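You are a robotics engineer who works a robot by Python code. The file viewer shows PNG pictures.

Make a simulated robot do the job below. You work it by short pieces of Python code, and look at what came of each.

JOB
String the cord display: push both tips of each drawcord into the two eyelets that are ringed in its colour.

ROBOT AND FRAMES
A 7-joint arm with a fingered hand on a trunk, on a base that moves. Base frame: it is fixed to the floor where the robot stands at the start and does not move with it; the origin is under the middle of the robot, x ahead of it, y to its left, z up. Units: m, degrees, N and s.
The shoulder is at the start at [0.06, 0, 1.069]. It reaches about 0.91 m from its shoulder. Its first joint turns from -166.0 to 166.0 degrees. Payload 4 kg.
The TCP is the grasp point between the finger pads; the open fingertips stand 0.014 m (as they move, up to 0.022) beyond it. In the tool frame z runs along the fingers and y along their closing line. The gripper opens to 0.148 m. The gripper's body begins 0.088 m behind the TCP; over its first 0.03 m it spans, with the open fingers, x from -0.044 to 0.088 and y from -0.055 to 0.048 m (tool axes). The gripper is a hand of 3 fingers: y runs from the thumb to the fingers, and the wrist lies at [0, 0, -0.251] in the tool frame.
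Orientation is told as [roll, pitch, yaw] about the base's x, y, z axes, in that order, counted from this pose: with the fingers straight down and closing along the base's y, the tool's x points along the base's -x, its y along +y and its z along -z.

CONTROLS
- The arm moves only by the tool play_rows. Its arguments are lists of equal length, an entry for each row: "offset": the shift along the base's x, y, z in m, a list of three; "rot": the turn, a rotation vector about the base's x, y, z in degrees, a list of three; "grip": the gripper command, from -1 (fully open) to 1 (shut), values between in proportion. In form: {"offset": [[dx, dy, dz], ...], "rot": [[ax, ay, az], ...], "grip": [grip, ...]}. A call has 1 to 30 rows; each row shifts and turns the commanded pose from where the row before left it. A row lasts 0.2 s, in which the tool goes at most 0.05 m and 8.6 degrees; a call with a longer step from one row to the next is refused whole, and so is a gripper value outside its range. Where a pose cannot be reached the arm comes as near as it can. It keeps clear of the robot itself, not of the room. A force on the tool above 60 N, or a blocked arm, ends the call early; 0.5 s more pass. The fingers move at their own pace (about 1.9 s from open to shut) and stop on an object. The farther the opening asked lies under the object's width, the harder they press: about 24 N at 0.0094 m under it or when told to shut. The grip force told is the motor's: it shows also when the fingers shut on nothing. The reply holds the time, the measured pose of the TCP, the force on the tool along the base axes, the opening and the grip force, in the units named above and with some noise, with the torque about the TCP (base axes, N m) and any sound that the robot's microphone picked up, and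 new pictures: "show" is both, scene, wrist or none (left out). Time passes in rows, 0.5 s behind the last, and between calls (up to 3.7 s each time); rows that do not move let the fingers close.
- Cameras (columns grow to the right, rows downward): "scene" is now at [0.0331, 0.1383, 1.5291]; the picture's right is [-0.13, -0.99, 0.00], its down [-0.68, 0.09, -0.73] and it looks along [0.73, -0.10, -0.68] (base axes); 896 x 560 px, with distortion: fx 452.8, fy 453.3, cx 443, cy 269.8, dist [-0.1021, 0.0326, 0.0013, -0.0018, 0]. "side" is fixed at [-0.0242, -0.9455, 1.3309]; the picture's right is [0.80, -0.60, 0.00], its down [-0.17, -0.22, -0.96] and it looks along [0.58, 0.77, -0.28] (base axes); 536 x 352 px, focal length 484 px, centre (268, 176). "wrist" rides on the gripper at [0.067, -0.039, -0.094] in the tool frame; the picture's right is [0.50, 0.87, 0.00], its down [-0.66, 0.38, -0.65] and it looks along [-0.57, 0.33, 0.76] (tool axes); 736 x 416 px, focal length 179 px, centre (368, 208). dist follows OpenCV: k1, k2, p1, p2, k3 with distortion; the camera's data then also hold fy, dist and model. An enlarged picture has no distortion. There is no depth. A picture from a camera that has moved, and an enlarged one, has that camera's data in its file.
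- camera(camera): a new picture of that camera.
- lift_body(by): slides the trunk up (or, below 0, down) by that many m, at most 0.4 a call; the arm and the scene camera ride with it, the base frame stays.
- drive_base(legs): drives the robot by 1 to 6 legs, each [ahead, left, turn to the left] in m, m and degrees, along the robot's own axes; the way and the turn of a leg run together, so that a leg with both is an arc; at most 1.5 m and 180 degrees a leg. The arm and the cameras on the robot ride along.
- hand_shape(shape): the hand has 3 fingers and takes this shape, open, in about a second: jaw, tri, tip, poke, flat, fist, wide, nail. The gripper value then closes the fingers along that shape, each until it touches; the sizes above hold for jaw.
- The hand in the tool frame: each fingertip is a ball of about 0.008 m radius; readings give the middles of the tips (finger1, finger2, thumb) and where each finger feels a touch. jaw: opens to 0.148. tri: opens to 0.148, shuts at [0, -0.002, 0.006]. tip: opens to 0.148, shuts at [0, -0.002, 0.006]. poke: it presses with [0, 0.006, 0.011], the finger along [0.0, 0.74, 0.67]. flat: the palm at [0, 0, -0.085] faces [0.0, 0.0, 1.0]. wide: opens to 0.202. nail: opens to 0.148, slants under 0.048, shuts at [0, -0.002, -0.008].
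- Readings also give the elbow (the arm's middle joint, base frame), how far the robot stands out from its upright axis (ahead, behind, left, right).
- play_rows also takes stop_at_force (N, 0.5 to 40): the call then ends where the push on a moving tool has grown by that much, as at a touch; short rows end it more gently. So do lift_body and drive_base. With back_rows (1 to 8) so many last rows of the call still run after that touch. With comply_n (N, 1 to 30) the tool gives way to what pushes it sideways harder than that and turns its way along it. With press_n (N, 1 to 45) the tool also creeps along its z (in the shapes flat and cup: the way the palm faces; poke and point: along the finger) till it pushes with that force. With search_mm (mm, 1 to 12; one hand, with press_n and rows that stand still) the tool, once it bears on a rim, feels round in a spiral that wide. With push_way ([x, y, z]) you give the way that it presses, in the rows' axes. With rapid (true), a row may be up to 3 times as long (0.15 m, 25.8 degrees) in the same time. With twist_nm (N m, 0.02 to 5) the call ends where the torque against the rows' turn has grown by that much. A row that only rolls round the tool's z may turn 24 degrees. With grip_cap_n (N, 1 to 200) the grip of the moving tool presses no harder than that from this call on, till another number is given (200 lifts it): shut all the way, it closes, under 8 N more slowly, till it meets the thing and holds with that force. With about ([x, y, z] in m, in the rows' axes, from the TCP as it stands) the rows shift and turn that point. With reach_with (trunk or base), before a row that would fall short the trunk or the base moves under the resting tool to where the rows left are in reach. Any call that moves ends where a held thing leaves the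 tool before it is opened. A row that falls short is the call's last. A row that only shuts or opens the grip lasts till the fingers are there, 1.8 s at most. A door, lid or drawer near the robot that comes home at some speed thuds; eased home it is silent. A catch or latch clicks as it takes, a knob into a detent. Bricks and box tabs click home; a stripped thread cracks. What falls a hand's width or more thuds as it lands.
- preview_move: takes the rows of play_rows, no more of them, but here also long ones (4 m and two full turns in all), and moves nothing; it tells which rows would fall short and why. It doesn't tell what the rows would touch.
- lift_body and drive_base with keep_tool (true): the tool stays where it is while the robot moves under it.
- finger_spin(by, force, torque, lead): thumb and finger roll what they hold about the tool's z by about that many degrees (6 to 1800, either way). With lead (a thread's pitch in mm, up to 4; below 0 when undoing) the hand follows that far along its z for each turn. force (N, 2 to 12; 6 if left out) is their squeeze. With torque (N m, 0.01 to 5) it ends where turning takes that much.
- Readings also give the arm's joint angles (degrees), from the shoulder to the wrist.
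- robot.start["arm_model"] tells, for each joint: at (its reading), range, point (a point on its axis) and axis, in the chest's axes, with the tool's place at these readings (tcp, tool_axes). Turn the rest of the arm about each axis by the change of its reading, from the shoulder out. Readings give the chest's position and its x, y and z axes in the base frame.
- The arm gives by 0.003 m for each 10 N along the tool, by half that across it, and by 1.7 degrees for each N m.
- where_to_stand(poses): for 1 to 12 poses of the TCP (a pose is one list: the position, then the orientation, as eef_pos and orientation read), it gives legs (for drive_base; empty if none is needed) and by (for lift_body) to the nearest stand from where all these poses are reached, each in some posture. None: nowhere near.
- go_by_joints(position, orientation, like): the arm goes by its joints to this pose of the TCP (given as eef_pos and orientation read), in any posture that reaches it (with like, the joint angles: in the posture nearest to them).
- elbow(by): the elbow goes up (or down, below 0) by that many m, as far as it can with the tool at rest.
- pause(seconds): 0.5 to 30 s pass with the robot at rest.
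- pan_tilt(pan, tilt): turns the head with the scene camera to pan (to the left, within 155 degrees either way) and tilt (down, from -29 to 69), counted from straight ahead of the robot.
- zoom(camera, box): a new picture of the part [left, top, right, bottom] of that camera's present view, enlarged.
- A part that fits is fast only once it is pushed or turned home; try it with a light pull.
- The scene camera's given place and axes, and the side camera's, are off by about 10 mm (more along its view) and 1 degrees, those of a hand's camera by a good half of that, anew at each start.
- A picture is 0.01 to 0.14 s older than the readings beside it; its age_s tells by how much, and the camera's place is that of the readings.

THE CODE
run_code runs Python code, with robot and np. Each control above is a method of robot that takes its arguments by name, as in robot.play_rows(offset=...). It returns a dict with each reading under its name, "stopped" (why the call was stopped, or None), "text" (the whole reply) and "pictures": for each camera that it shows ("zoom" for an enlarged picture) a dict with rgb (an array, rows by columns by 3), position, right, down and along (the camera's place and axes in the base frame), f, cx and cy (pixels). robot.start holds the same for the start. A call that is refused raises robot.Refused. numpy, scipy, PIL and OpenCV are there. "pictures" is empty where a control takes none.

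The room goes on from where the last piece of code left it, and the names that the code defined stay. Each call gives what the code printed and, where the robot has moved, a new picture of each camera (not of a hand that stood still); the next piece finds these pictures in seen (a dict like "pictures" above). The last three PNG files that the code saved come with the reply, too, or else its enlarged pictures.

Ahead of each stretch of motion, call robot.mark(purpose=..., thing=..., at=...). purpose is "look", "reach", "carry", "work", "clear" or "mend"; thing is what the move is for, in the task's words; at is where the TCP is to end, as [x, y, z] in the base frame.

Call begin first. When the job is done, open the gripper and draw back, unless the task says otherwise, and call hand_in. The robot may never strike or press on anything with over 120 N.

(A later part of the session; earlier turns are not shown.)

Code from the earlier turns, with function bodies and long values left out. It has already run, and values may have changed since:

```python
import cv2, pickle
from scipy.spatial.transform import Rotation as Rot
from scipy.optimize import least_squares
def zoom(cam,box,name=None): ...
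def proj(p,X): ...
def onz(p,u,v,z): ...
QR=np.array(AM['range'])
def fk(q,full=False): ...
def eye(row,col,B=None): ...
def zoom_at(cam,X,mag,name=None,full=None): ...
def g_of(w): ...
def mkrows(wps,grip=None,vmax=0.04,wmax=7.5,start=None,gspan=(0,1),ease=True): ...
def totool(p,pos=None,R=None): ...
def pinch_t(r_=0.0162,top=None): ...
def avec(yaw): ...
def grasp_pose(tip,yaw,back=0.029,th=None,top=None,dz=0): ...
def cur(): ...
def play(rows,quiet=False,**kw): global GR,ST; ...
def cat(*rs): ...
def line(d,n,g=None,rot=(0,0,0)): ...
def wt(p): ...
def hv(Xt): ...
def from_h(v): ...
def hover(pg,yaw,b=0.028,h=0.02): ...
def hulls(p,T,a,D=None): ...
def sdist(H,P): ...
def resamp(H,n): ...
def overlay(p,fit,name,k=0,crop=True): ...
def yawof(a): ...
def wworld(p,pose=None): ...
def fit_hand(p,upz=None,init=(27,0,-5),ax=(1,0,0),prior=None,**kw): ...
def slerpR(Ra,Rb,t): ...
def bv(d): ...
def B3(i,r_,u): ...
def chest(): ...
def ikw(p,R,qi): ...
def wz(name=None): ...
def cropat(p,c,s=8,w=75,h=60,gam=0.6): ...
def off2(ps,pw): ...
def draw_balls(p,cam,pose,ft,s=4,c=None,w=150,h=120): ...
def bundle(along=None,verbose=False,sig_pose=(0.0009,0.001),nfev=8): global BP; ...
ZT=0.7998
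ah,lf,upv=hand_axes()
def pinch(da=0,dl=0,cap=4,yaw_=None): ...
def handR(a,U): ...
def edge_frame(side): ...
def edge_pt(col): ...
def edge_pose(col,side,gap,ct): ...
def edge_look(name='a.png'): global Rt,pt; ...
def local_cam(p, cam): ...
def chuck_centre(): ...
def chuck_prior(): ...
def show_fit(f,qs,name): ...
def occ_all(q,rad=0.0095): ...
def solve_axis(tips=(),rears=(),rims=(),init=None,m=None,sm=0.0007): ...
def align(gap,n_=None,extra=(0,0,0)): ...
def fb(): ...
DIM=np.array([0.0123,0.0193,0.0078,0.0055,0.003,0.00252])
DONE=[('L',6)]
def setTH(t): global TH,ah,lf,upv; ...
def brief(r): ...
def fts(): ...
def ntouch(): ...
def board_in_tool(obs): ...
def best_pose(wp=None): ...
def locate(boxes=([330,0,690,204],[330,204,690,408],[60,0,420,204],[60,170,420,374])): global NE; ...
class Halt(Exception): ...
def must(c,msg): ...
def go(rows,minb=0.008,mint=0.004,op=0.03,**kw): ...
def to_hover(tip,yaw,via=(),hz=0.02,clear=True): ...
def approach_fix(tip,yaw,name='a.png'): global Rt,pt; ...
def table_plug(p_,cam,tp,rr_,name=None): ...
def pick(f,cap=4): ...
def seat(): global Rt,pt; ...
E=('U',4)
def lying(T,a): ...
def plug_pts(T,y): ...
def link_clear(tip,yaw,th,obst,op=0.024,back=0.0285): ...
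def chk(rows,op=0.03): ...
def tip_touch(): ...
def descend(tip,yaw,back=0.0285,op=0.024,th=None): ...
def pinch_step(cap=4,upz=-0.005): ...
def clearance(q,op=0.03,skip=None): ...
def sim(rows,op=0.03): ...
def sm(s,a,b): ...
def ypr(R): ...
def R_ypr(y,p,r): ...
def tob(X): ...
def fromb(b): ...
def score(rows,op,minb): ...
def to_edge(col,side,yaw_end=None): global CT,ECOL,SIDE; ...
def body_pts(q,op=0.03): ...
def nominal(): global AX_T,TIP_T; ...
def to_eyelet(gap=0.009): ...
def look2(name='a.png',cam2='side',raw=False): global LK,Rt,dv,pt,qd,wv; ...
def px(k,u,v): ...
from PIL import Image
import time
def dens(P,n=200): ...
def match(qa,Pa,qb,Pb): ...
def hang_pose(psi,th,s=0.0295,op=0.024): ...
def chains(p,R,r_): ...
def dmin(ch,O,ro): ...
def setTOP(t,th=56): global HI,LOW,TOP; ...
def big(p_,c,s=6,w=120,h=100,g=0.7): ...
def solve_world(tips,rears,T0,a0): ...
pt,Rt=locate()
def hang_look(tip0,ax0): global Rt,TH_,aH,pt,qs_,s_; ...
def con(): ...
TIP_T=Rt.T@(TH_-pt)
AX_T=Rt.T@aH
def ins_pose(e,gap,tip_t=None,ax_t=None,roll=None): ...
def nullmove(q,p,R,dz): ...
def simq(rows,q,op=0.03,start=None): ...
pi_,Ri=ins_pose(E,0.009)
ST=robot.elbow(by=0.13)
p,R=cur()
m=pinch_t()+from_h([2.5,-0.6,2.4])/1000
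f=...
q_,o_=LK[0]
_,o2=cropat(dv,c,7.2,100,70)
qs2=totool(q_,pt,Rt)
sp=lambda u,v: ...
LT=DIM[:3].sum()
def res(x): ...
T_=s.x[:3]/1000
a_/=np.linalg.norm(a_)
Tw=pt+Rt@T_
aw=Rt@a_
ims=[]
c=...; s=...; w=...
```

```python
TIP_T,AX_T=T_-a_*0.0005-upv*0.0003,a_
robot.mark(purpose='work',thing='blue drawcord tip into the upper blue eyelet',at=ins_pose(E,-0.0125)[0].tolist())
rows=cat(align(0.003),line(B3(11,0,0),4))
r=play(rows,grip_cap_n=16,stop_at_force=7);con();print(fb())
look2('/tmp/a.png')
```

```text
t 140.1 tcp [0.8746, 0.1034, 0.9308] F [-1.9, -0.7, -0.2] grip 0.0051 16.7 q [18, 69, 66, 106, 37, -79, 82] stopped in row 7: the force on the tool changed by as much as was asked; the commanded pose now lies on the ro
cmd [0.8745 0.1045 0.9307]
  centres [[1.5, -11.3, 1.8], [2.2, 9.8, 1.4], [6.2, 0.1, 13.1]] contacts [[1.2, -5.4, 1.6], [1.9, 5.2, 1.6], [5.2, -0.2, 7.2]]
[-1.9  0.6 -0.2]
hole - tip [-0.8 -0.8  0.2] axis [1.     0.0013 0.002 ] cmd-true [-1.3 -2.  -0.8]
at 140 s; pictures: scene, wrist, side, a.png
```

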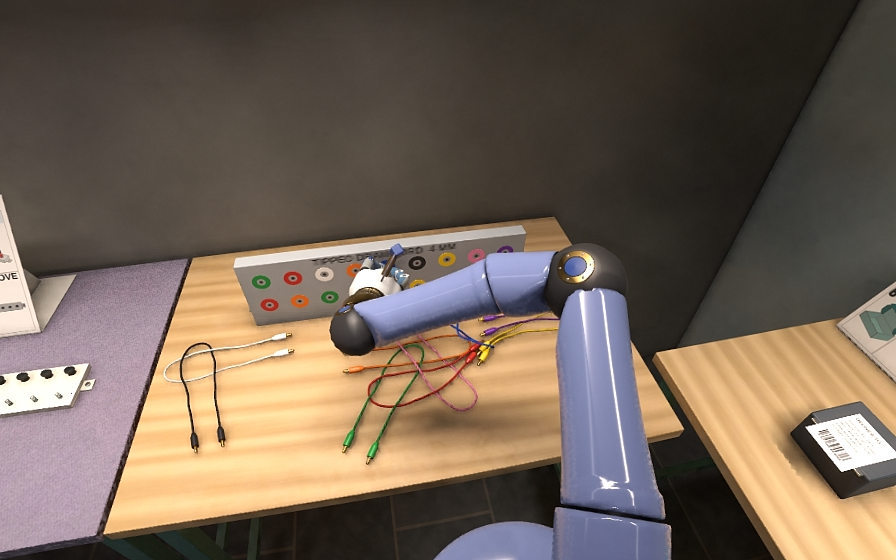

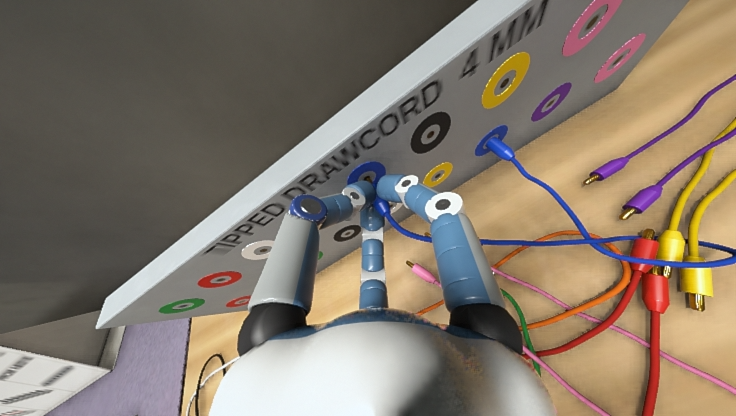

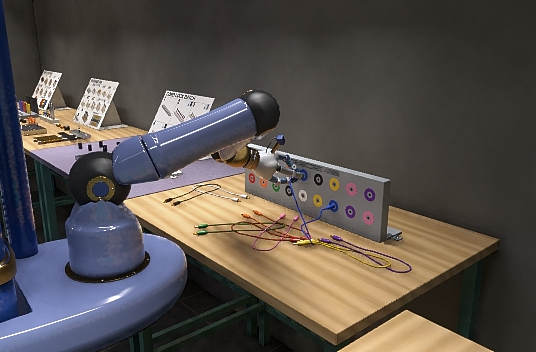

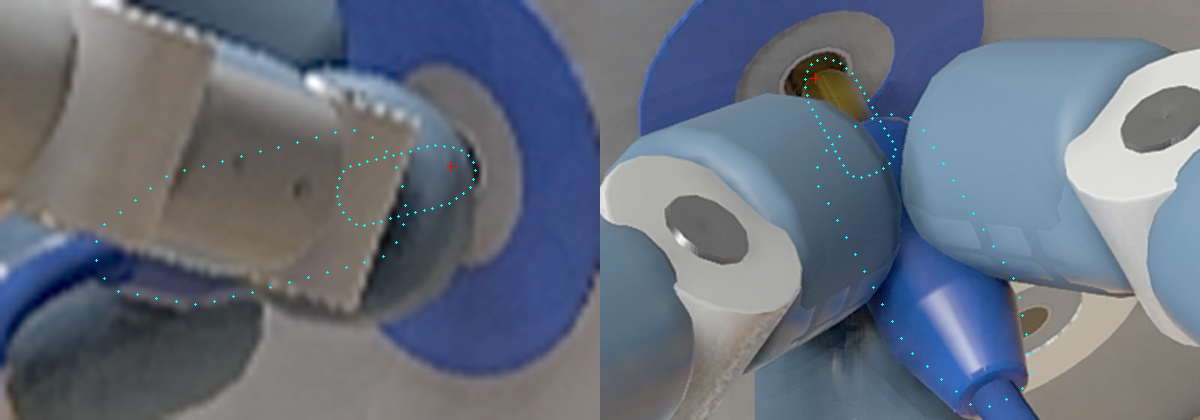

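```python
rows=cat(line(B3(0,-1.0,0.5),1),line(B3(10,0,0),5))
r=play(rows,stop_at_force=9);con();print(fb())
look2('/tmp/a.png')
```

```text
t 141.8 tcp [0.8818, 0.1049, 0.9319] F [-8.2, -3.7, 0.6] grip 0.0054 15.6 q [18, 69, 66, 104, 37, -78, 81]
  centres [[0.4, -11.3, 0.4], [2.2, 9.8, 1.4], [6.2, 0.9, 12.2]] contacts [[1.8, -6.3, 1.1], [1.7, 5.8, 1.3], [4.9, -1.0, 7.6]]
[-8.4  3.2  0.6]
hole - tip [-7.6  0.3 -1.2] axis [1.     0.0036 0.0021] cmd-true [ 1.9 -1.9 -1.7]
at 142 s; pictures: scene, wrist, side, a.png
```

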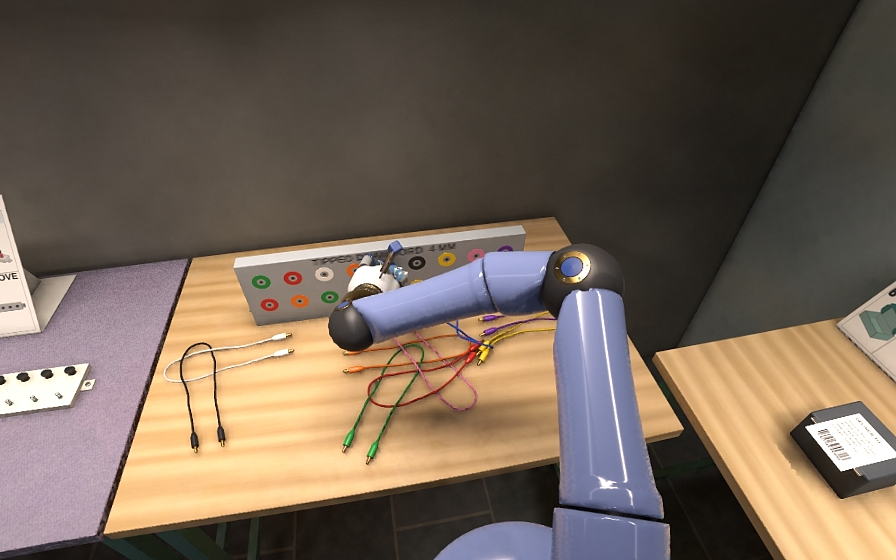

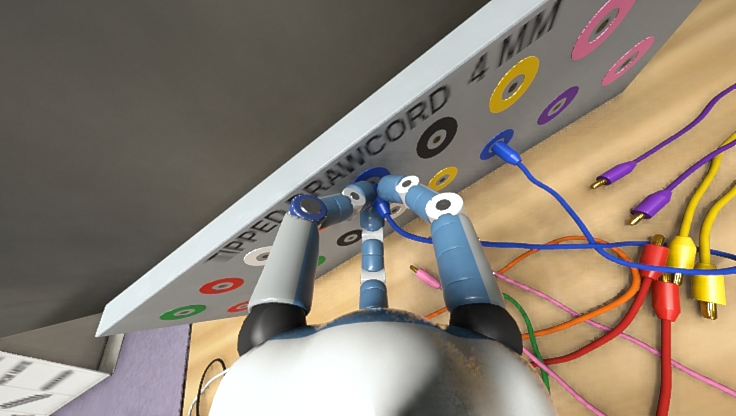

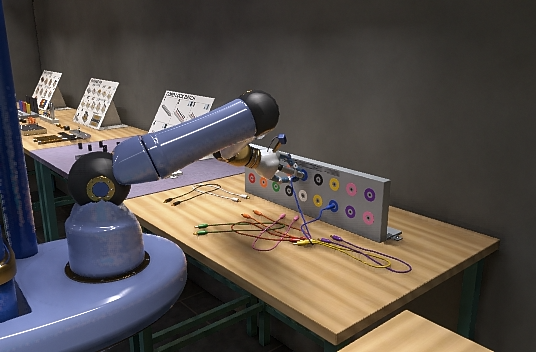

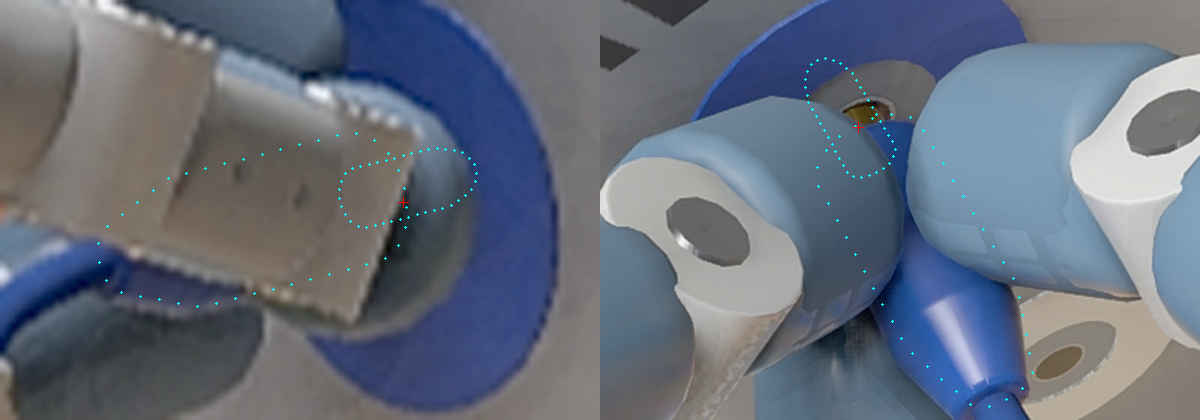

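```python
rows=cat(line(B3(1,1.1,-1.0),1),line(B3(5,0,0),3))
r=play(rows,stop_at_force=9);con();print(fb(),[l for l in r['text'].split('\n') if 'heard' in l])
look2('/tmp/a.png')
```

```text
t 143.0 tcp [0.8873, 0.1048, 0.9316] F [-7.0, -0.9, 1.7] grip 0.006 15.4 q [18, 69, 66, 103, 37, -78, 81] heard: snap
  centres [[0.4, -11.3, 0.4], [2.2, 9.8, 1.4], [6.2, 0.2, 13.1]] contacts [[1.6, -5.7, 1.1], [0.9, 6.2, 0.8], [5.6, -0.4, 6.7]]
[-7.   0.5  1.7] ['heard: snap']
hole - tip [-12.7  -0.7  -0.2] axis [1.     0.0027 0.0032] cmd-true [ 2.8 -1.8 -1.7]
at 143 s; pictures: scene, wrist, side, a.png
```

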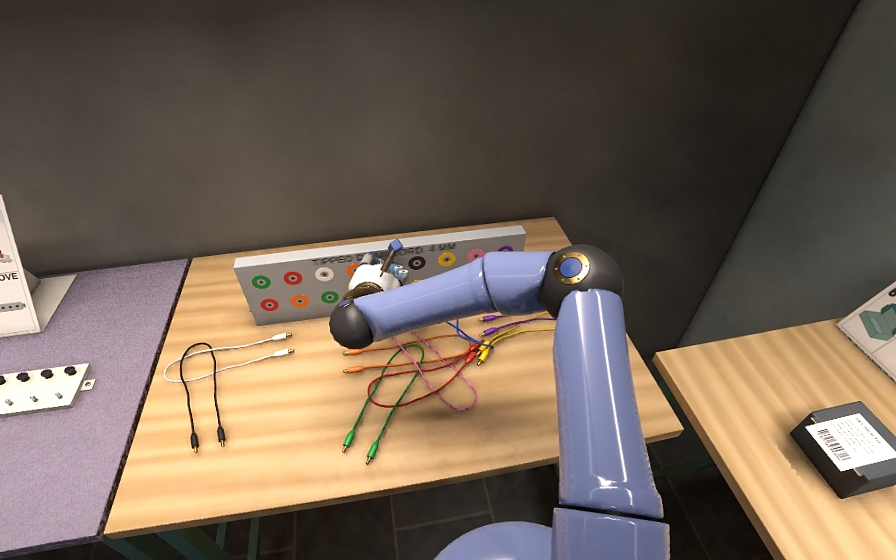

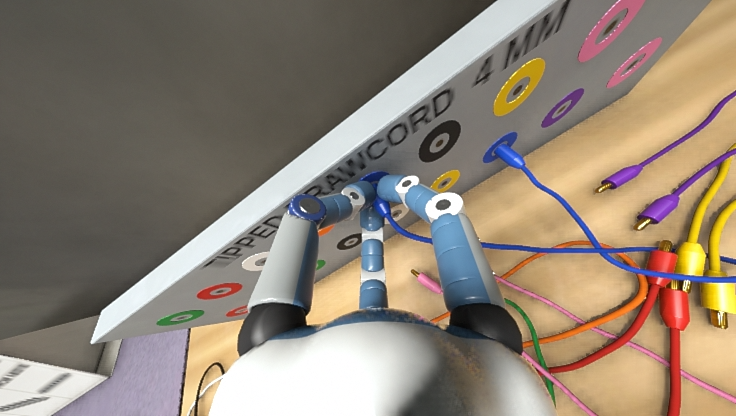

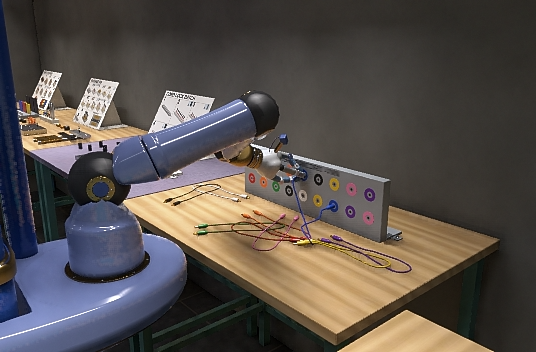

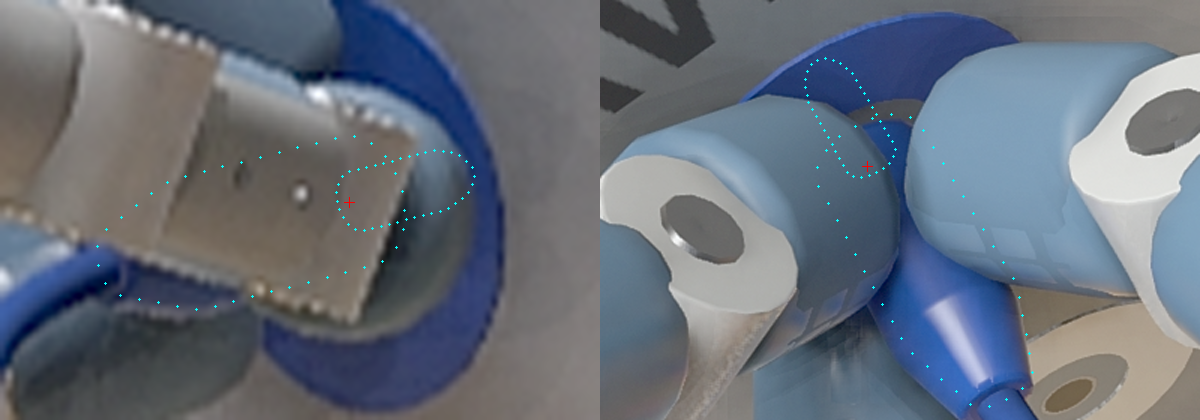

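```python
r=play(cat(line(B3(-5,0.3,0.3),2),line([0,0,0],2)));print(fb());pt,Rt=locate();print('hole-tip',bv(eye(*E)-pt-Rt@TIP_T),bv(cur()[0]-pt))
w40=zoom('wrist',[500,130,736,360],'/tmp/a.png');s40=zoom_at('scene',[0.76,-0.08,0.8],4,'/tmp/b.png');d40=zoom_at('side',[0.78,-0.09,0.81],4,'/tmp/c.png')
```

```text
t 143.9 tcp [0.8854, 0.1039, 0.9303] F [1.5, -0.2, 3.1] grip 0.0055 15.8 q [18, 69, 66, 104, 37, -78, 81]
[-0.2  0.7  2.6]
hole-tip [-11.8  -0.9   0.1] [-1.3 -1.7 -1. ]
at 144 s; pictures: scene, wrist, side, a.png, b.png, c.png
```

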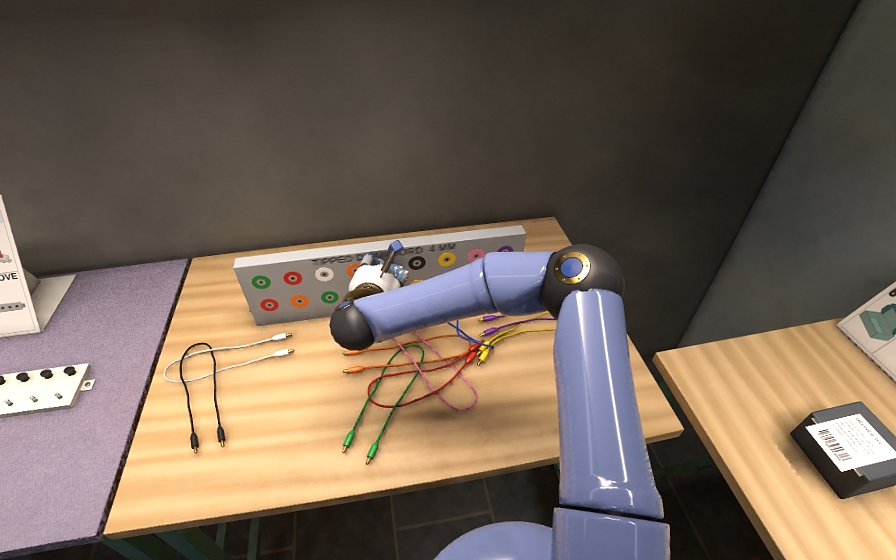

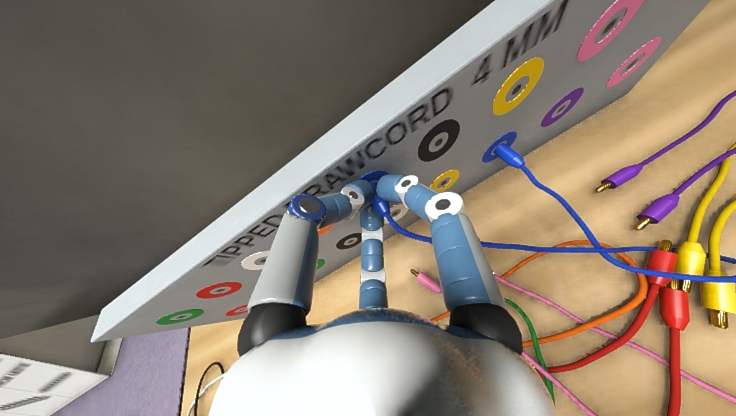

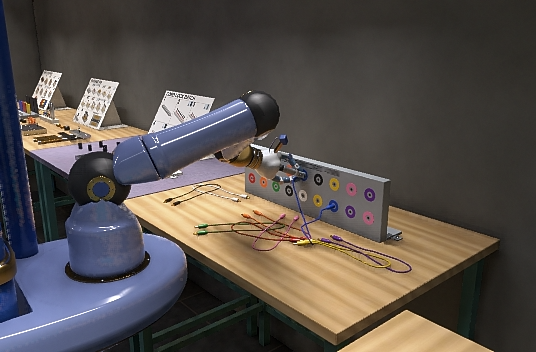

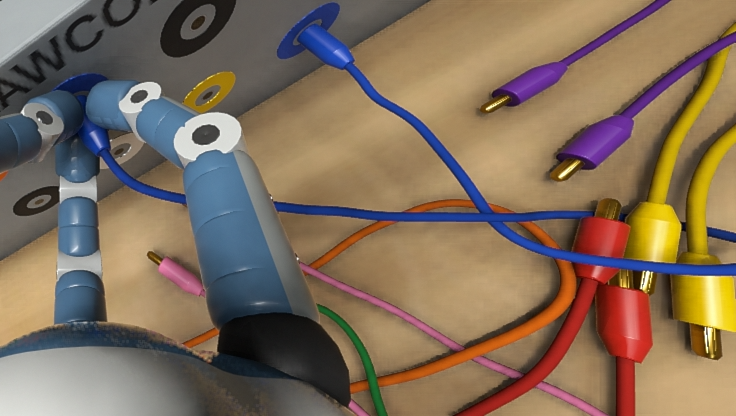

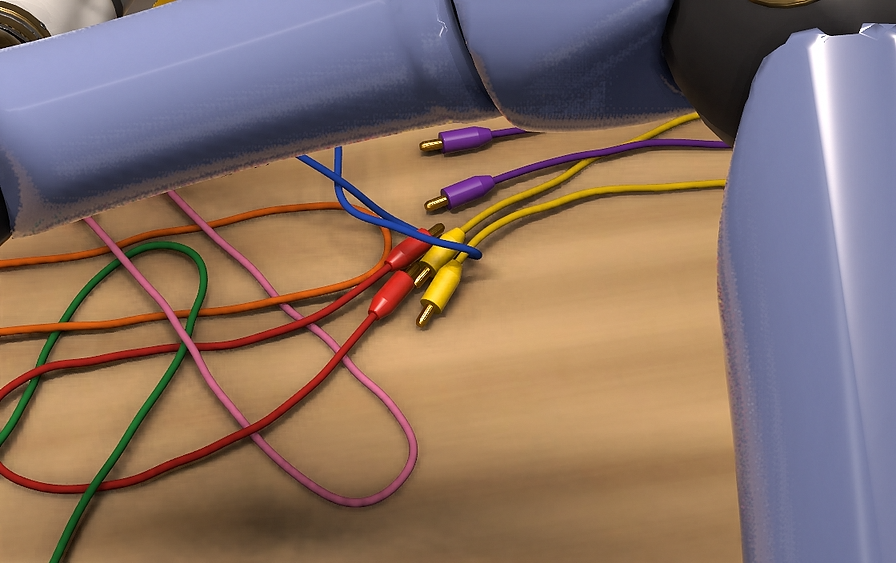

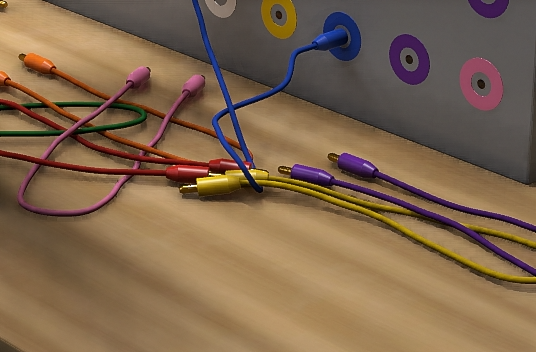

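```python
DONE.append(('U',4))
print([k for k in robot.camera(camera='side').keys()])
COL='purple';P0=table_plug(s40,'scene',(420,147),(492,133));P1=table_plug(s40,'scene',(425,208),(496,180))
COL='yellow';Ya=table_plug(s40,'scene',(412,286),(464,231));Yb=table_plug(s40,'scene',(420,327),(459,260))
COL='red';Ra=table_plug(s40,'scene',(443,226),(388,266))
COL='purple'
qw=wworld(w40,(pt,Rt));print('wrist',onz(qw,481,111,ZT+0.005),onz(qw,553,179,ZT+0.005))
setTOP('f1')
for nm,Pa,Pb in(('p0',P0,P1),('p1',P1,P0)):
    obst=plug_pts(*Pb)+plug_pts(*Ya)+plug_pts(*Yb)+plug_pts(*Ra)
    print(nm,tob(Pa[0]),[link_clear(Pa[0],Pa[1],th,obst) for th in(56,50,45)])
Image.new('RGB',(8,8)).save('/tmp/a.png')
```

```text
['stopped', 'text', 'taken', 'pictures']
purple [ 0.8434 -0.0835  0.8052] yaw 95.6 (click 97.2, len 41.2) 144 111
purple [ 0.8018 -0.0793  0.8052] yaw 108.6 (click 109.1, len 43.4) 139 102
yellow [ 0.7522 -0.0643  0.8052] yaw 137.9 (click 133.5, len 45.5) 77 36
yellow [ 0.7295 -0.0624  0.8052] yaw 143.1 (click 144.5, len 46.9) 104 67
red [ 0.7878 -0.0848  0.8052] yaw -55.6 (click -56.0, len 39.4) 113 75
wrist [ 0.8435 -0.0825  0.8048] [ 0.802  -0.0777  0.8048]
p0 [0.071  0.1798 0.8052] [np.float64(1.9), np.float64(2.4), np.float64(2.8)]
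p1 [0.1122 0.1731 0.8052] [np.float64(-9.5), np.float64(-7.4), np.float64(-5.6)]
at 144 s; pictures: a.png
```

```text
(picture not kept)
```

```python
def plan_reach(tip,yaw,th=56,op=0.026,back=True,zs=(0.93,0.97),hz=0.02,verbose=True,gm=(0.10,0.14)):
    pg,Rg=grasp_pose(tip,yaw,back=0.0285,th=th);p,R=cur();h=hover(pg,yaw,h=hz);C=[]
    rv=Rot.from_matrix(Rg@R.T).as_rotvec();e0=ypr(R);e1=ypr(Rg)
    for mode in('slerp','ypr','ypr2'):
      d=(e1-e0+180)%360-180
      if mode=='ypr2':
        if abs(d[0])<120:continue
        d[0]-=360*np.sign(d[0])
      for z in zs:
        for g in gm:
          for s0,s1 in((0.0,0.7),(0.05,0.92),(0.3,0.92)):
           for bump in((0,) if mode=='slerp' else (0,-20,15)):
            p1=p+B3(-22,0,6) if back else p+[0,0,0.02];b0=tob(p1);p2=h+[0,0,0.03]-0.008*avec(yaw);b1=tob(p2);w=[(p1,R)]
            for s in(0.15,0.3,0.45,0.6,0.75,0.88):
                gg=b0[0]+(b1[0]-b0[0])*sm(s,0,0.8);gg=max(gg,min(b0[0]+(g-b0[0])*sm(s,-0.05,0.35),b1[0]+(g-b1[0])*sm(1-s,0.0,0.4)))
                zz=min(b0[2]+(max(z,b0[2])-b0[2])*sm(s,-0.05,0.35),b1[2]+(max(z,b0[2])-b1[2])*sm(1-s,-0.08,0.42))
                t=sm(s,s0,s1);Rw=slerpR(R,Rg,t) if mode=='slerp' else R_ypr(*(e0+d*t+[0,bump*np.sin(np.pi*t),0]))
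                w.append((fromb([gg,b0[1]+(b1[1]-b0[1])*sm(s,0,0.8),zz]),Rw))
            rows=mkrows(w+[(p2,Rg),(h,Rg)],vmax=0.04,wmax=8);rows['grip']=[g_of(op)]*len(rows['grip'])
            o,Q=sim(rows,op);mg=np.minimum(Q-QR[:,0],QR[:,1]-Q).min();q6=np.abs(Q[2:,5]).min()
            sc=min(q6,25)+min(mg,20)+min(o[1:,0].min()-0.003,0.008)*2500+min(o[:,1].min()-0.008,0)*2500-50*(not o[:,2].all())-0.5*len(o)-np.abs(np.diff(Q,axis=0)).max()*0.2
            C.append((sc,rows,(mode,z,g,s0,s1,bump),Q[-1].round(),len(o),q6.round(),o[1:,:2].min(0).round(3)))
    C.sort(key=lambda c:-c[0])
    if verbose:
        for c in C[:3]:print('  plan %.1f'%c[0],*c[2:])
    return C[0][1],pg
t0=time.time();rows,pg=plan_reach(*P0,th=54);print(time.time()-t0)
Image.new('RGB',(8,8)).save('/tmp/a.png')
```

```text
plan -17.8 ('slerp', 0.93, 0.1, 0.05, 0.92, 0) [  31.   84.   27.   29. -161.  -94.  121.] 24 37.0 [0.036 0.015]
  plan -19.0 ('slerp', 0.93, 0.14, 0.05, 0.92, 0) [  26.   94.   24.    7. -158. -105.  125.] 24 46.0 [0.033 0.014]
  plan -20.6 ('slerp', 0.93, 0.14, 0.0, 0.7, 0) [  26.   94.   23.    6. -156. -106.  125.] 25 45.0 [0.033 0.014]
54.495182037353516
at 144 s; pictures: a.png
```

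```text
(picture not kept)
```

```python
c,Rc=chest();print(c,ST['joint angles'])
for th in(54,48):
  for sk in(0,-6):
    pg,Rg=grasp_pose(P0[0],P0[1]+sk,back=0.0285,th=th);h=hover(pg,P0[1]+sk,b=0.012)
    for seed in([20,70,0,50,-120,-80,90],[30,80,40,50,-140,-80,90],[10,70,-30,50,-90,-80,90]):
        q,ok=ikw(h,Rg,np.array(seed,float));q2,ok2=ikw(pg,Rg,q);print(th,sk,q.round(),ok,q2.round(),np.round(clearance(q2,0.024),3),(c+Rc@fk(q2,True)[2][3]).round(2))
pe,Re=edge_pose(7,1,0.008,pinch_t())
for seed in([20,70,0,50,-120,-80,90],[30,80,40,50,-140,-80,90]):print('edge',ikw(pe,Re,np.array(seed,float)))
Image.new('RGB',(8,8)).save('/tmp/a.png')
```

```text
[ 0.1882 -0.0707  1.0651] [17.8, 69.3, 65.6, 103.6, 36.9, -77.8, 81.2]
54 0 [  21.   83.   -7.   27. -127.  -99.  115.] False [  21.   88.   -8.   21. -126. -100.  117.] [ 0.024 -0.003] [ 0.56 -0.19  1.04]
54 0 [  28.   84.   20.   27. -154.  -95.  121.] False [  26.   89.   20.   21. -153.  -96.  121.] [ 0.025 -0.004] [ 0.56 -0.2   1.04]
54 0 [  16.   85.  -33.   27. -102. -105.  113.] False [  17.   90.  -33.   21. -101. -104.  115.] [ 0.024 -0.002] [ 0.57 -0.18  1.04]
54 -6 [  22.   80.   -6.   35. -126.  -94.  115.] True [  21.   81.   -6.   36. -126.  -91.  114.] [ 0.025 -0.004] [ 0.56 -0.19  1.08]
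54 -6 [  30.   81.   21.   35. -151.  -88.  122.] True [  29.   82.   21.   36. -151.  -86.  121.] [ 0.025 -0.004] [ 0.55 -0.22  1.08]
54 -6 [  15.   82.  -32.   35. -102. -101.  112.] True [  14.   84.  -31.   36. -102.  -99.  111.] [ 0.025 -0.004] [ 0.57 -0.17  1.07]
48 0 [  21.   89.   -8.   13. -129. -102.  122.] False [  19.   86.   -8.   23. -130.  -96.  118.] [ 0.017 -0.004] [ 0.57 -0.18  1.05]
48 0 [  24.   89.   19.   13. -156. -100.  125.] False [  24.   86.   18.   23. -156.  -93.  122.] [ 0.017 -0.004] [ 0.56 -0.2   1.05]
48 0 [  18.   90.  -33.   13. -105. -104.  121.] False [  14.   88.  -33.   23. -105. -101.  115.] [ 0.017 -0.004] [ 0.57 -0.17  1.05]
48 -6 [  19.   75.   -9.   42. -128.  -89.  114.] True [  18.   76.   -8.   43. -128.  -87.  113.] [ 0.025 -0.004] [ 0.57 -0.18  1.11]
48 -6 [  29.   76.   19.   42. -154.  -83.  122.] True [  28.   77.   19.   43. -153.  -80.  121.] [ 0.025 -0.004] [ 0.55 -0.22  1.11]
48 -6 [  11.   78.  -34.   42. -105.  -97.  110.] True [  10.   80.  -34.   43. -104.  -95.  109.] [ 0.025 -0.004] [ 0.58 -0.14  1.1 ]
edge (array([  24.3281,   59.7935,    3.9115,   57.0855, -115.6956,  -78.6048,   78.2336]), True)
edge (array([  38.4475,   64.331 ,   35.8652,   57.0879, -143.375 ,  -67.9529,   87.3779]), True)
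at 144 s; pictures: a.png
```

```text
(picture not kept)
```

```python
def vtip(tip,yaw,sk): return tip-0.0285*avec(yaw)+0.0285*avec(yaw+sk),yaw+sk
def plan_reach(tip,yaw,th=56,op=0.026,back=True,zs=(0.94,),hz=0.02,hb=0.012,gm=(0.11,),tm=((0.0,0.7),(0.05,0.92),(0.3,0.92)),bumps=(0,-20,15),modes=('slerp','ypr','ypr2'),n=3):
    pg,Rg=grasp_pose(tip,yaw,back=0.0285,th=th);p,R=cur();h=hover(pg,yaw,b=hb,h=hz);C=[]
    e0=ypr(R);e1=ypr(Rg)
    for mode in modes:
      d=(e1-e0+180)%360-180
      if mode=='ypr2':
        k=0 if abs(d[0])>abs(d[2]) else 2
        if abs(d[k])<120:continue
        d[k]-=360*np.sign(d[k])
      for z in zs:
        for g in gm:
          for s0,s1 in tm:
           for bump in((0,) if mode=='slerp' else bumps):
            p1=p+B3(-22,0,6) if back else p+[0,0,0.02];b0=tob(p1);p2=h+[0,0,0.028]+0.004*avec(yaw);b1=tob(p2);w=[(p1,R)]
            for s in(0.15,0.3,0.45,0.6,0.75,0.88):
                gg=b0[0]+(b1[0]-b0[0])*sm(s,0,0.8);gg=max(gg,min(b0[0]+(g-b0[0])*sm(s,-0.05,0.35),b1[0]+(g-b1[0])*sm(1-s,0.0,0.4)))
                zz=min(b0[2]+(max(z,b0[2])-b0[2])*sm(s,-0.05,0.35),b1[2]+(max(z,b0[2])-b1[2])*sm(1-s,-0.08,0.42))
                t=sm(s,s0,s1);Rw=slerpR(R,Rg,t) if mode=='slerp' else R_ypr(*(e0+d*t+[0,bump*np.sin(np.pi*t),0]))
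                w.append((fromb([gg,b0[1]+(b1[1]-b0[1])*sm(s,0,0.8),zz]),Rw))
            rows=mkrows(w+[(p2,Rg),(h,Rg)],vmax=0.04,wmax=8);rows['grip']=[g_of(op)]*len(rows['grip'])
            o,Q=sim(rows,op);mg=np.minimum(Q-QR[:,0],QR[:,1]-Q).min();q6=np.abs(Q[2:,5]).min()
            sc=min(q6,25)+min(mg,20)+min(o[1:,0].min()-0.003,0.008)*2500+min(o[:,1].min()-0.008,0)*2500-50*(not o[:,2].all())-0.5*len(o)-np.abs(np.diff(Q,axis=0)).max()*0.2
            C.append((sc,rows,(mode,z,g,s0,s1,bump),Q[-1].round(),len(o),q6.round(),o[1:,:2].min(0).round(3)))
    C.sort(key=lambda c:-c[0])
    for c in C[:n]:print('  plan %.1f'%c[0],*c[2:])
    return C[0][1],pg
setTH(50);t0=time.time();rows,pg=plan_reach(*vtip(*P0,-6),th=50);print(time.time()-t0)
Image.new('RGB',(8,8)).save('/tmp/a.png')
```

```text
plan 30.1 ('slerp', 0.94, 0.11, 0.05, 0.92, 0) [  32.   80.   30.   38. -163.  -84.  125.] 23 29.0 [0.022 0.016]
  plan 30.0 ('slerp', 0.94, 0.11, 0.0, 0.7, 0) [  32.   80.   30.   38. -163.  -84.  125.] 24 29.0 [0.022 0.016]
  plan 27.1 ('ypr', 0.94, 0.11, 0.05, 0.92, -20) [ 34.  81.  37.  38.  10.  84. -52.] 27 4.0 [0.022 0.016]
7.694883584976196
at 144 s; pictures: a.png
```

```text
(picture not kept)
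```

```python
E=('L',7);COL='purple'
robot.mark(purpose='reach',thing='purple drawcord tip',at=pg.tolist())
rows=cat(line(B3(-1,0,0),1,g_of(0.026)),rows);rows['offset'][1]=(np.array(rows['offset'][1])+B3(1,0,0)).tolist()
go(rows,minb=-0.004,op=0.026)
f=approach_fix(*P0,name='/tmp/a.png')
```

```text
rows 24 clear board -0.006 table 0.016 ik True min|q6| 29 end [32, 80, 30, 38, -163, -84, 125]
Traceback (most recent call last):
  File "code133", line 4, in <module>
    go(rows,minb=-0.004,op=0.026)
    ~~^^^^^^^^^^^^^^^^^^^^^^^^^^^
  File "code76", line 37, in go
    o=chk(rows,op);must(o[:,0].min()>minb and o[:,1].min()>mint,'clearance %s'%o[:,:2].round(3).T)
                   ~~~~^^^^^^^^^^^^^^^^^^^^^^^^^^^^^^^^^^^^^^^^^^^^^^^^^^^^^^^^^^^^^^^^^^^^^^^^^^^
  File "code76", line 35, in must
    if not c: raise Halt(msg)
              ^^^^^^^^^^^^^^^
Halt: clearance [[-0.006  0.005  0.026  0.043  0.058  0.071  0.08   0.086  0.085  0.083  0.082  0.083  0.085  0.085  0.086  0.086  0.086  0.08   0.073  0.062  0.049  0.032
   0.022  0.022]
 [ 0.094  0.1    0.1    0.098  0.096  0.094  0.092  0.091  0.091  0.091  0.092  0.093  0.095  0.098  0.102  0.105  0.106  0.105  0.102  0.097  0.089  0.071
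   0.034  0.016]]
at 144 s; pictures: none, as the robot has not moved
```

```python
E=('U',4)
robot.mark(purpose='reach',thing='purple drawcord tip',at=pg.tolist())
go(rows,minb=-0.002,op=0.026);E=('L',7)
f=approach_fix(*P0,name='/tmp/a.png')
```

```text
rows 24 clear board -0.006 table 0.016 ik True min|q6| 29 end [32, 80, 30, 38, -163, -84, 125]
Traceback (most recent call last):
  File "code134", line 3, in <module>
    go(rows,minb=-0.002,op=0.026);E=('L',7)
    ~~^^^^^^^^^^^^^^^^^^^^^^^^^^^
  File "code76", line 37, in go
    o=chk(rows,op);must(o[:,0].min()>minb and o[:,1].min()>mint,'clearance %s'%o[:,:2].round(3).T)
                   ~~~~^^^^^^^^^^^^^^^^^^^^^^^^^^^^^^^^^^^^^^^^^^^^^^^^^^^^^^^^^^^^^^^^^^^^^^^^^^^
  File "code76", line 35, in must
    if not c: raise Halt(msg)
              ^^^^^^^^^^^^^^^
Halt: clearance [[-0.006  0.014  0.049  0.067  0.08   0.087  0.087  0.086  0.085  0.083  0.082  0.083  0.085  0.085  0.086  0.086  0.086  0.08   0.073  0.062  0.049  0.032
   0.022  0.022]
 [ 0.094  0.1    0.1    0.098  0.096  0.094  0.092  0.091  0.091  0.091  0.092  0.093  0.095  0.098  0.102  0.105  0.106  0.105  0.102  0.097  0.089  0.071
   0.034  0.016]]
at 144 s; pictures: none, as the robot has not moved
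```

```python
def with_release(rows,op=0.026):
    r2={k:list(v) for k,v in rows.items()};o=np.array(r2['offset']);d0=B3(-1.5,0,0)
    o[0]-=d0;r2['offset']=o.tolist();r2['grip'][0]=g_of(0.015)
    return cat(line(d0,1,g_of(0.0135)),r2)
rows0={k:v[1:] for k,v in rows.items()};rows0['offset'][0]=(np.array(rows0['offset'][0])+B3(-1,0,0)).tolist()
rows=with_release(rows0)
def go(rows,minb=0.008,mint=0.004,op=0.03,skip=0,**kw):
    o=chk(rows,op);must(o[skip:,0].min()>minb and o[:,1].min()>mint,'clearance %s'%o[:,:2].round(3).T)
    pv=robot.preview_move(**{k:v[:30] for k,v in rows.items()});must('every row is in reach' in pv['text'],pv['text'])
    r=play(rows,**kw);must(not r['stopped'],'stopped');return r
print(np.round([bv(np.array(x)) for x in rows['offset'][:4]],1))
robot.mark(purpose='reach',thing='purple drawcord tip',at=pg.tolist())
go(rows,minb=0.005,op=0.026,skip=1);E=('L',7)
f=approach_fix(*P0,name='/tmp/a.png')
```

```text
[[ -1.5  -0.    0. ]
 [-19.6  -0.    5.9]
 [-34.4  18.7   1.8]
 [-16.   17.5   0.8]]
  rows 24 clear board -0.006 table 0.016 ik True min|q6| 29 end [32, 80, 30, 38, -163, -84, 125]
t 149.4 tcp [0.8453, -0.1254, 0.8371] F [-0.2, 0.3, 0.7] grip 0.0257 0.1 q [26, 78, 8, 37, -143, -88, 119]
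  pose fix [-0.1 -0.9 -0.6  0.9  0.6 -0.1] max res 4.1
tip [ 0.843  -0.0826  0.8051] shift [-0.4  0.9 -0.1] yaw 96.4 pitch -0.4 109 80 cmd-true [0.6 3.6 1.1]
at 149 s; pictures: scene, wrist, side, a.png
```

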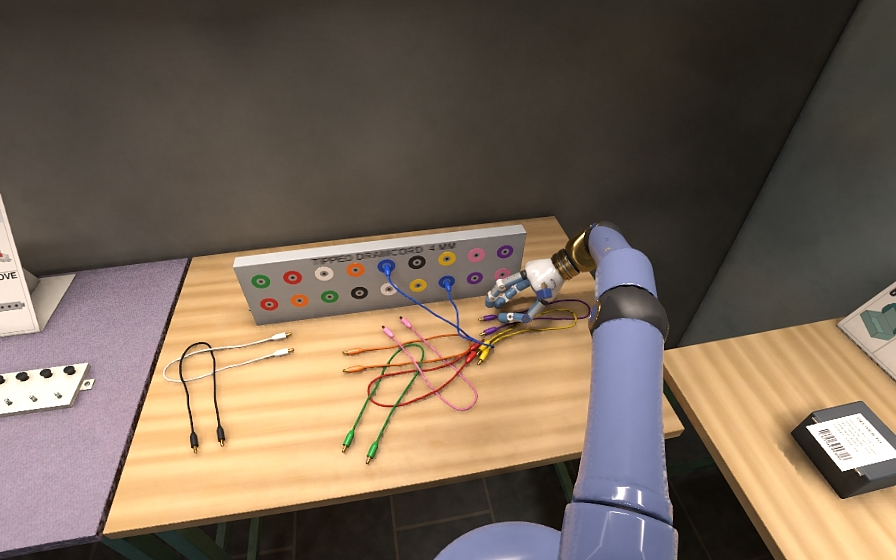

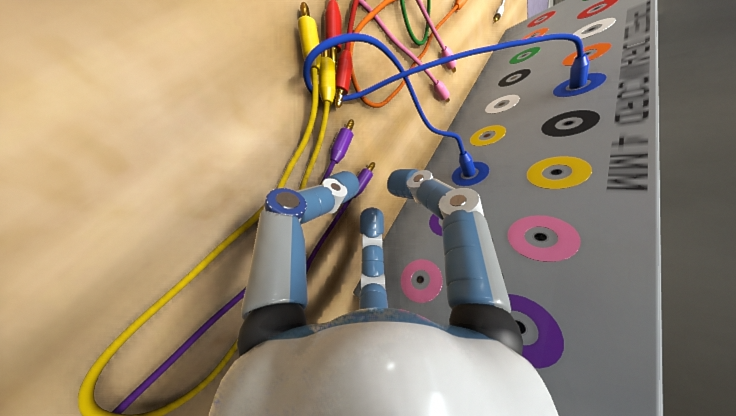

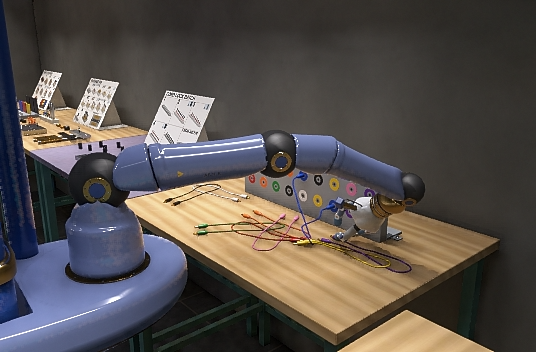

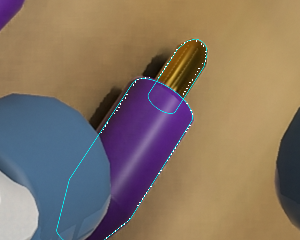

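```python
def down(f,th,op=0.022,sk=None):
    global SK
    tip,yaw=f['T'],yawof(f['a']);yh=ypr(cur()[1])[0];sk=((yh-yaw+180)%360-180) if sk is None else sk;SK=sk
    tv,yv=vtip(tip,yaw,sk);descend(tv,yv,op=op,th=th)
    w=wz();upz=-0.0052-(56-th)*0.00007;s=np.radians(-sk)
    g=fit_hand(w,upz,init=(28.5*np.cos(s),28.5*np.sin(s),upz*1000),ax=(np.cos(s),np.sin(s),0));Image.fromarray(overlay(g['q'],g,None)[::2,::2]).save('/tmp/a.png');return g
def close_on(g,cap=4,s_=29.0):
    P=hv(g['T']-g['a']*s_/1000);must(abs(P[0])<5 and abs(P[1])<4 and g['n']>40,'plug off')
    r=pinch(P[0]-0.3,P[1]*0.8,cap);ft=np.array(ST['fingertips']);con()
    must(ntouch()==2 and ST['grip_force']>2 and tip_touch() and np.linalg.norm(ft[LOW[0]]-ft[LOW[1]])>0.0215,'pinch')
g=down(f,50)
```

```text
t 152.5 tcp [0.8464, -0.1109, 0.8206] F [0.3, -0.1, 2.1] grip 0.0222 0.0 q [24, 78, 8, 40, -142, -85, 118] stopped in row 13: the force on the tool changed by as much as was asked; the commanded pose now lies on the r
cmd [ 0.846  -0.109   0.8201]
  dz at touch -0.8
  tips [[18, -1, 20], [0, -17, -1], [0, 16, -1]] touch [None, None, [3, 15, -10]]
tip [29.   3.5 -5.6] at 27 [ 2.3 -0.5 -5.6] yaw 8.3 pitch -0.0 101 82
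at 153 s; pictures: scene, wrist, side, a.png
```

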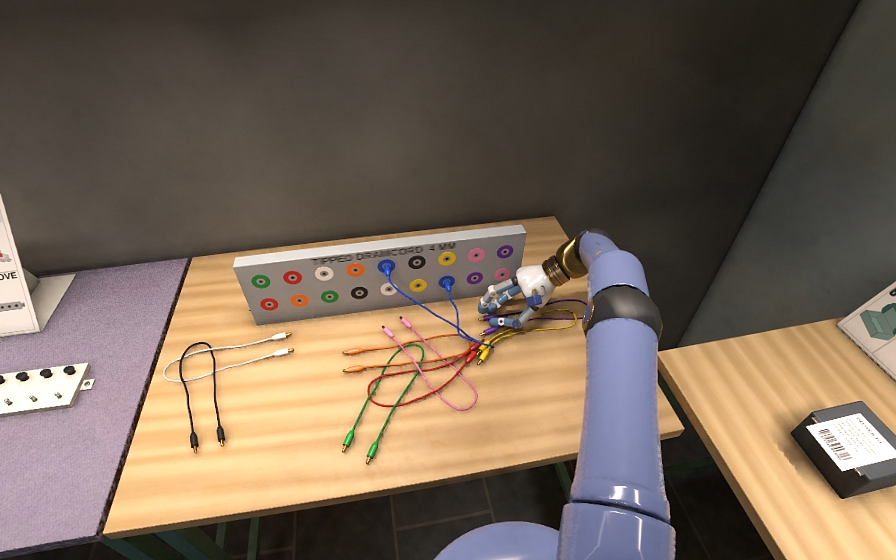

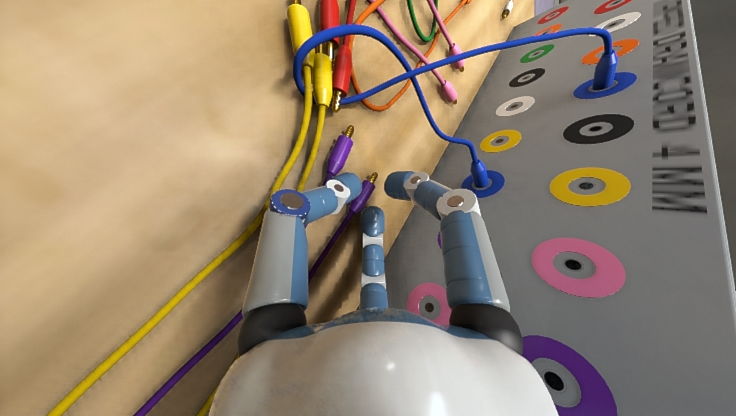

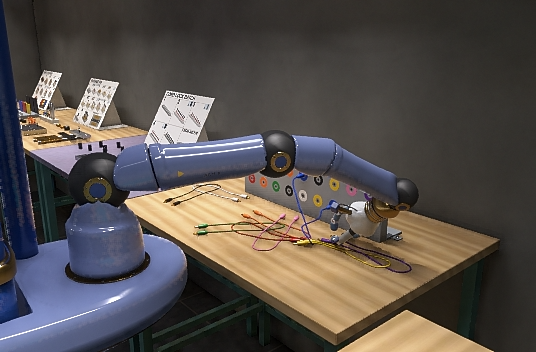

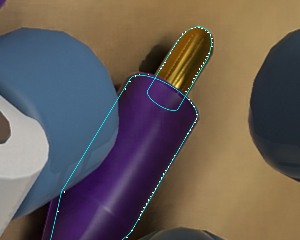

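```python
close_on(g)
setTH(60);to_edge(8,1)
w_=wz('/tmp/a.png');con()
```

```text
t 154.3 tcp [0.847, -0.1094, 0.8176] F [-1.5, -1.2, 4.7] grip 0.0177 3.7 q [24, 78, 8, 40, -142, -85, 118]
  tips [[11, 0, 16], [0, -13, 3], [-1, 11, 2]] touch [None, [0, -7, 1], [2, 8, -4]]
  centres [[11.3, -0.4, 15.6], [0.3, -12.6, 3.2], [-0.7, 11.2, 1.5]] contacts [[-0.5, -6.9, 1.0], [2.1, 8.4, -4.5]]
  plan 58.5 (0.9, 0, 0.085)
  rows 11 clear board 0.009 table 0.011 ik True min|q6| 86 end [33, 75, 21, 28, -133, -90, 91]
t 156.2 tcp [0.8318, -0.1312, 0.9509] F [0.3, 0.7, 0.4] grip 0.0052 0.1 q [33, 65, 14, 50, -136, -90, 106] stopped in row 8: the held thing left the tool; the commanded pose is now the measured one
cmd [ 0.8317 -0.1311  0.9517]
Traceback (most recent call last):
  File "code137", line 2, in <module>
    setTH(60);to_edge(8,1)
              ~~~~~~~^^^^^
  File "code82", line 43, in to_edge
    go(best[1],minb=0.002,mint=-0.004,op=0.012);fts();must(ntouch()>=2,'lost')
    ~~^^^^^^^^^^^^^^^^^^^^^^^^^^^^^^^^^^^^^^^^^
  File "code135", line 10, in go
    r=play(rows,**kw);must(not r['stopped'],'stopped');return r
                      ~~~~^^^^^^^^^^^^^^^^^^^^^^^^^^^^
  File "code76", line 35, in must
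    if not c: raise Halt(msg)
              ^^^^^^^^^^^^^^^
Halt: stopped
at 156 s; pictures: scene, wrist, side
```

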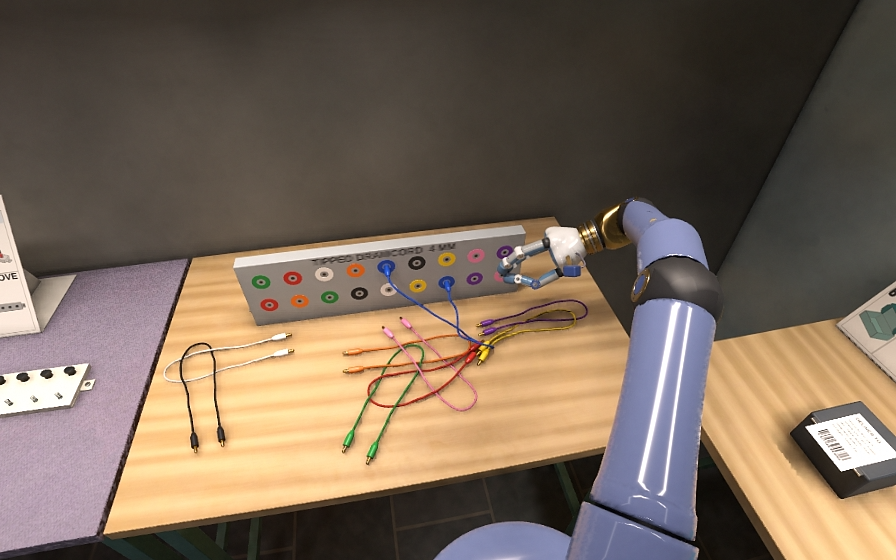

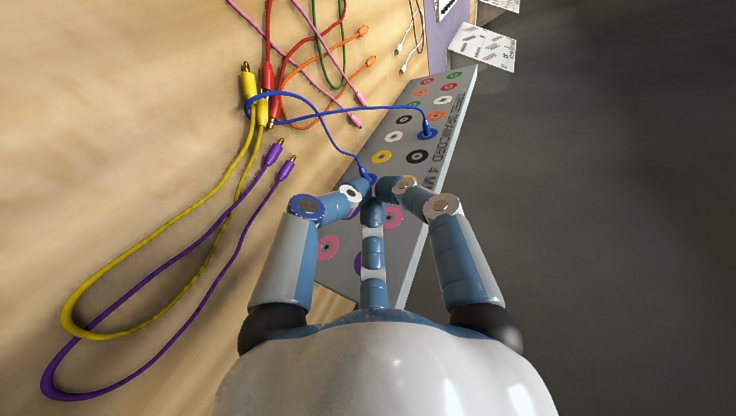

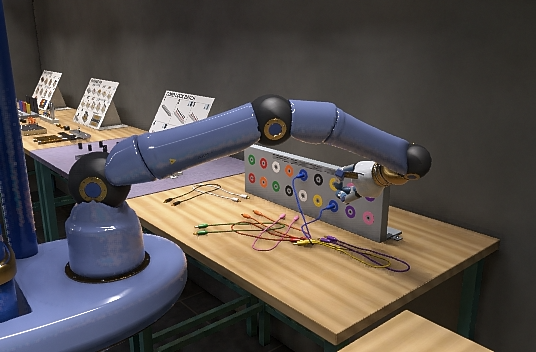

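```python
s41=zoom_at('scene',[0.80,-0.12,0.8],5,'/tmp/a.png');pt,Rt=locate();w41=zoom('wrist',[200,100,384,204],'/tmp/b.png');w42=zoom('wrist',[315,150,438,220],'/tmp/c.png')
```

```text
at 156 s; pictures: a.png, b.png, c.png
```

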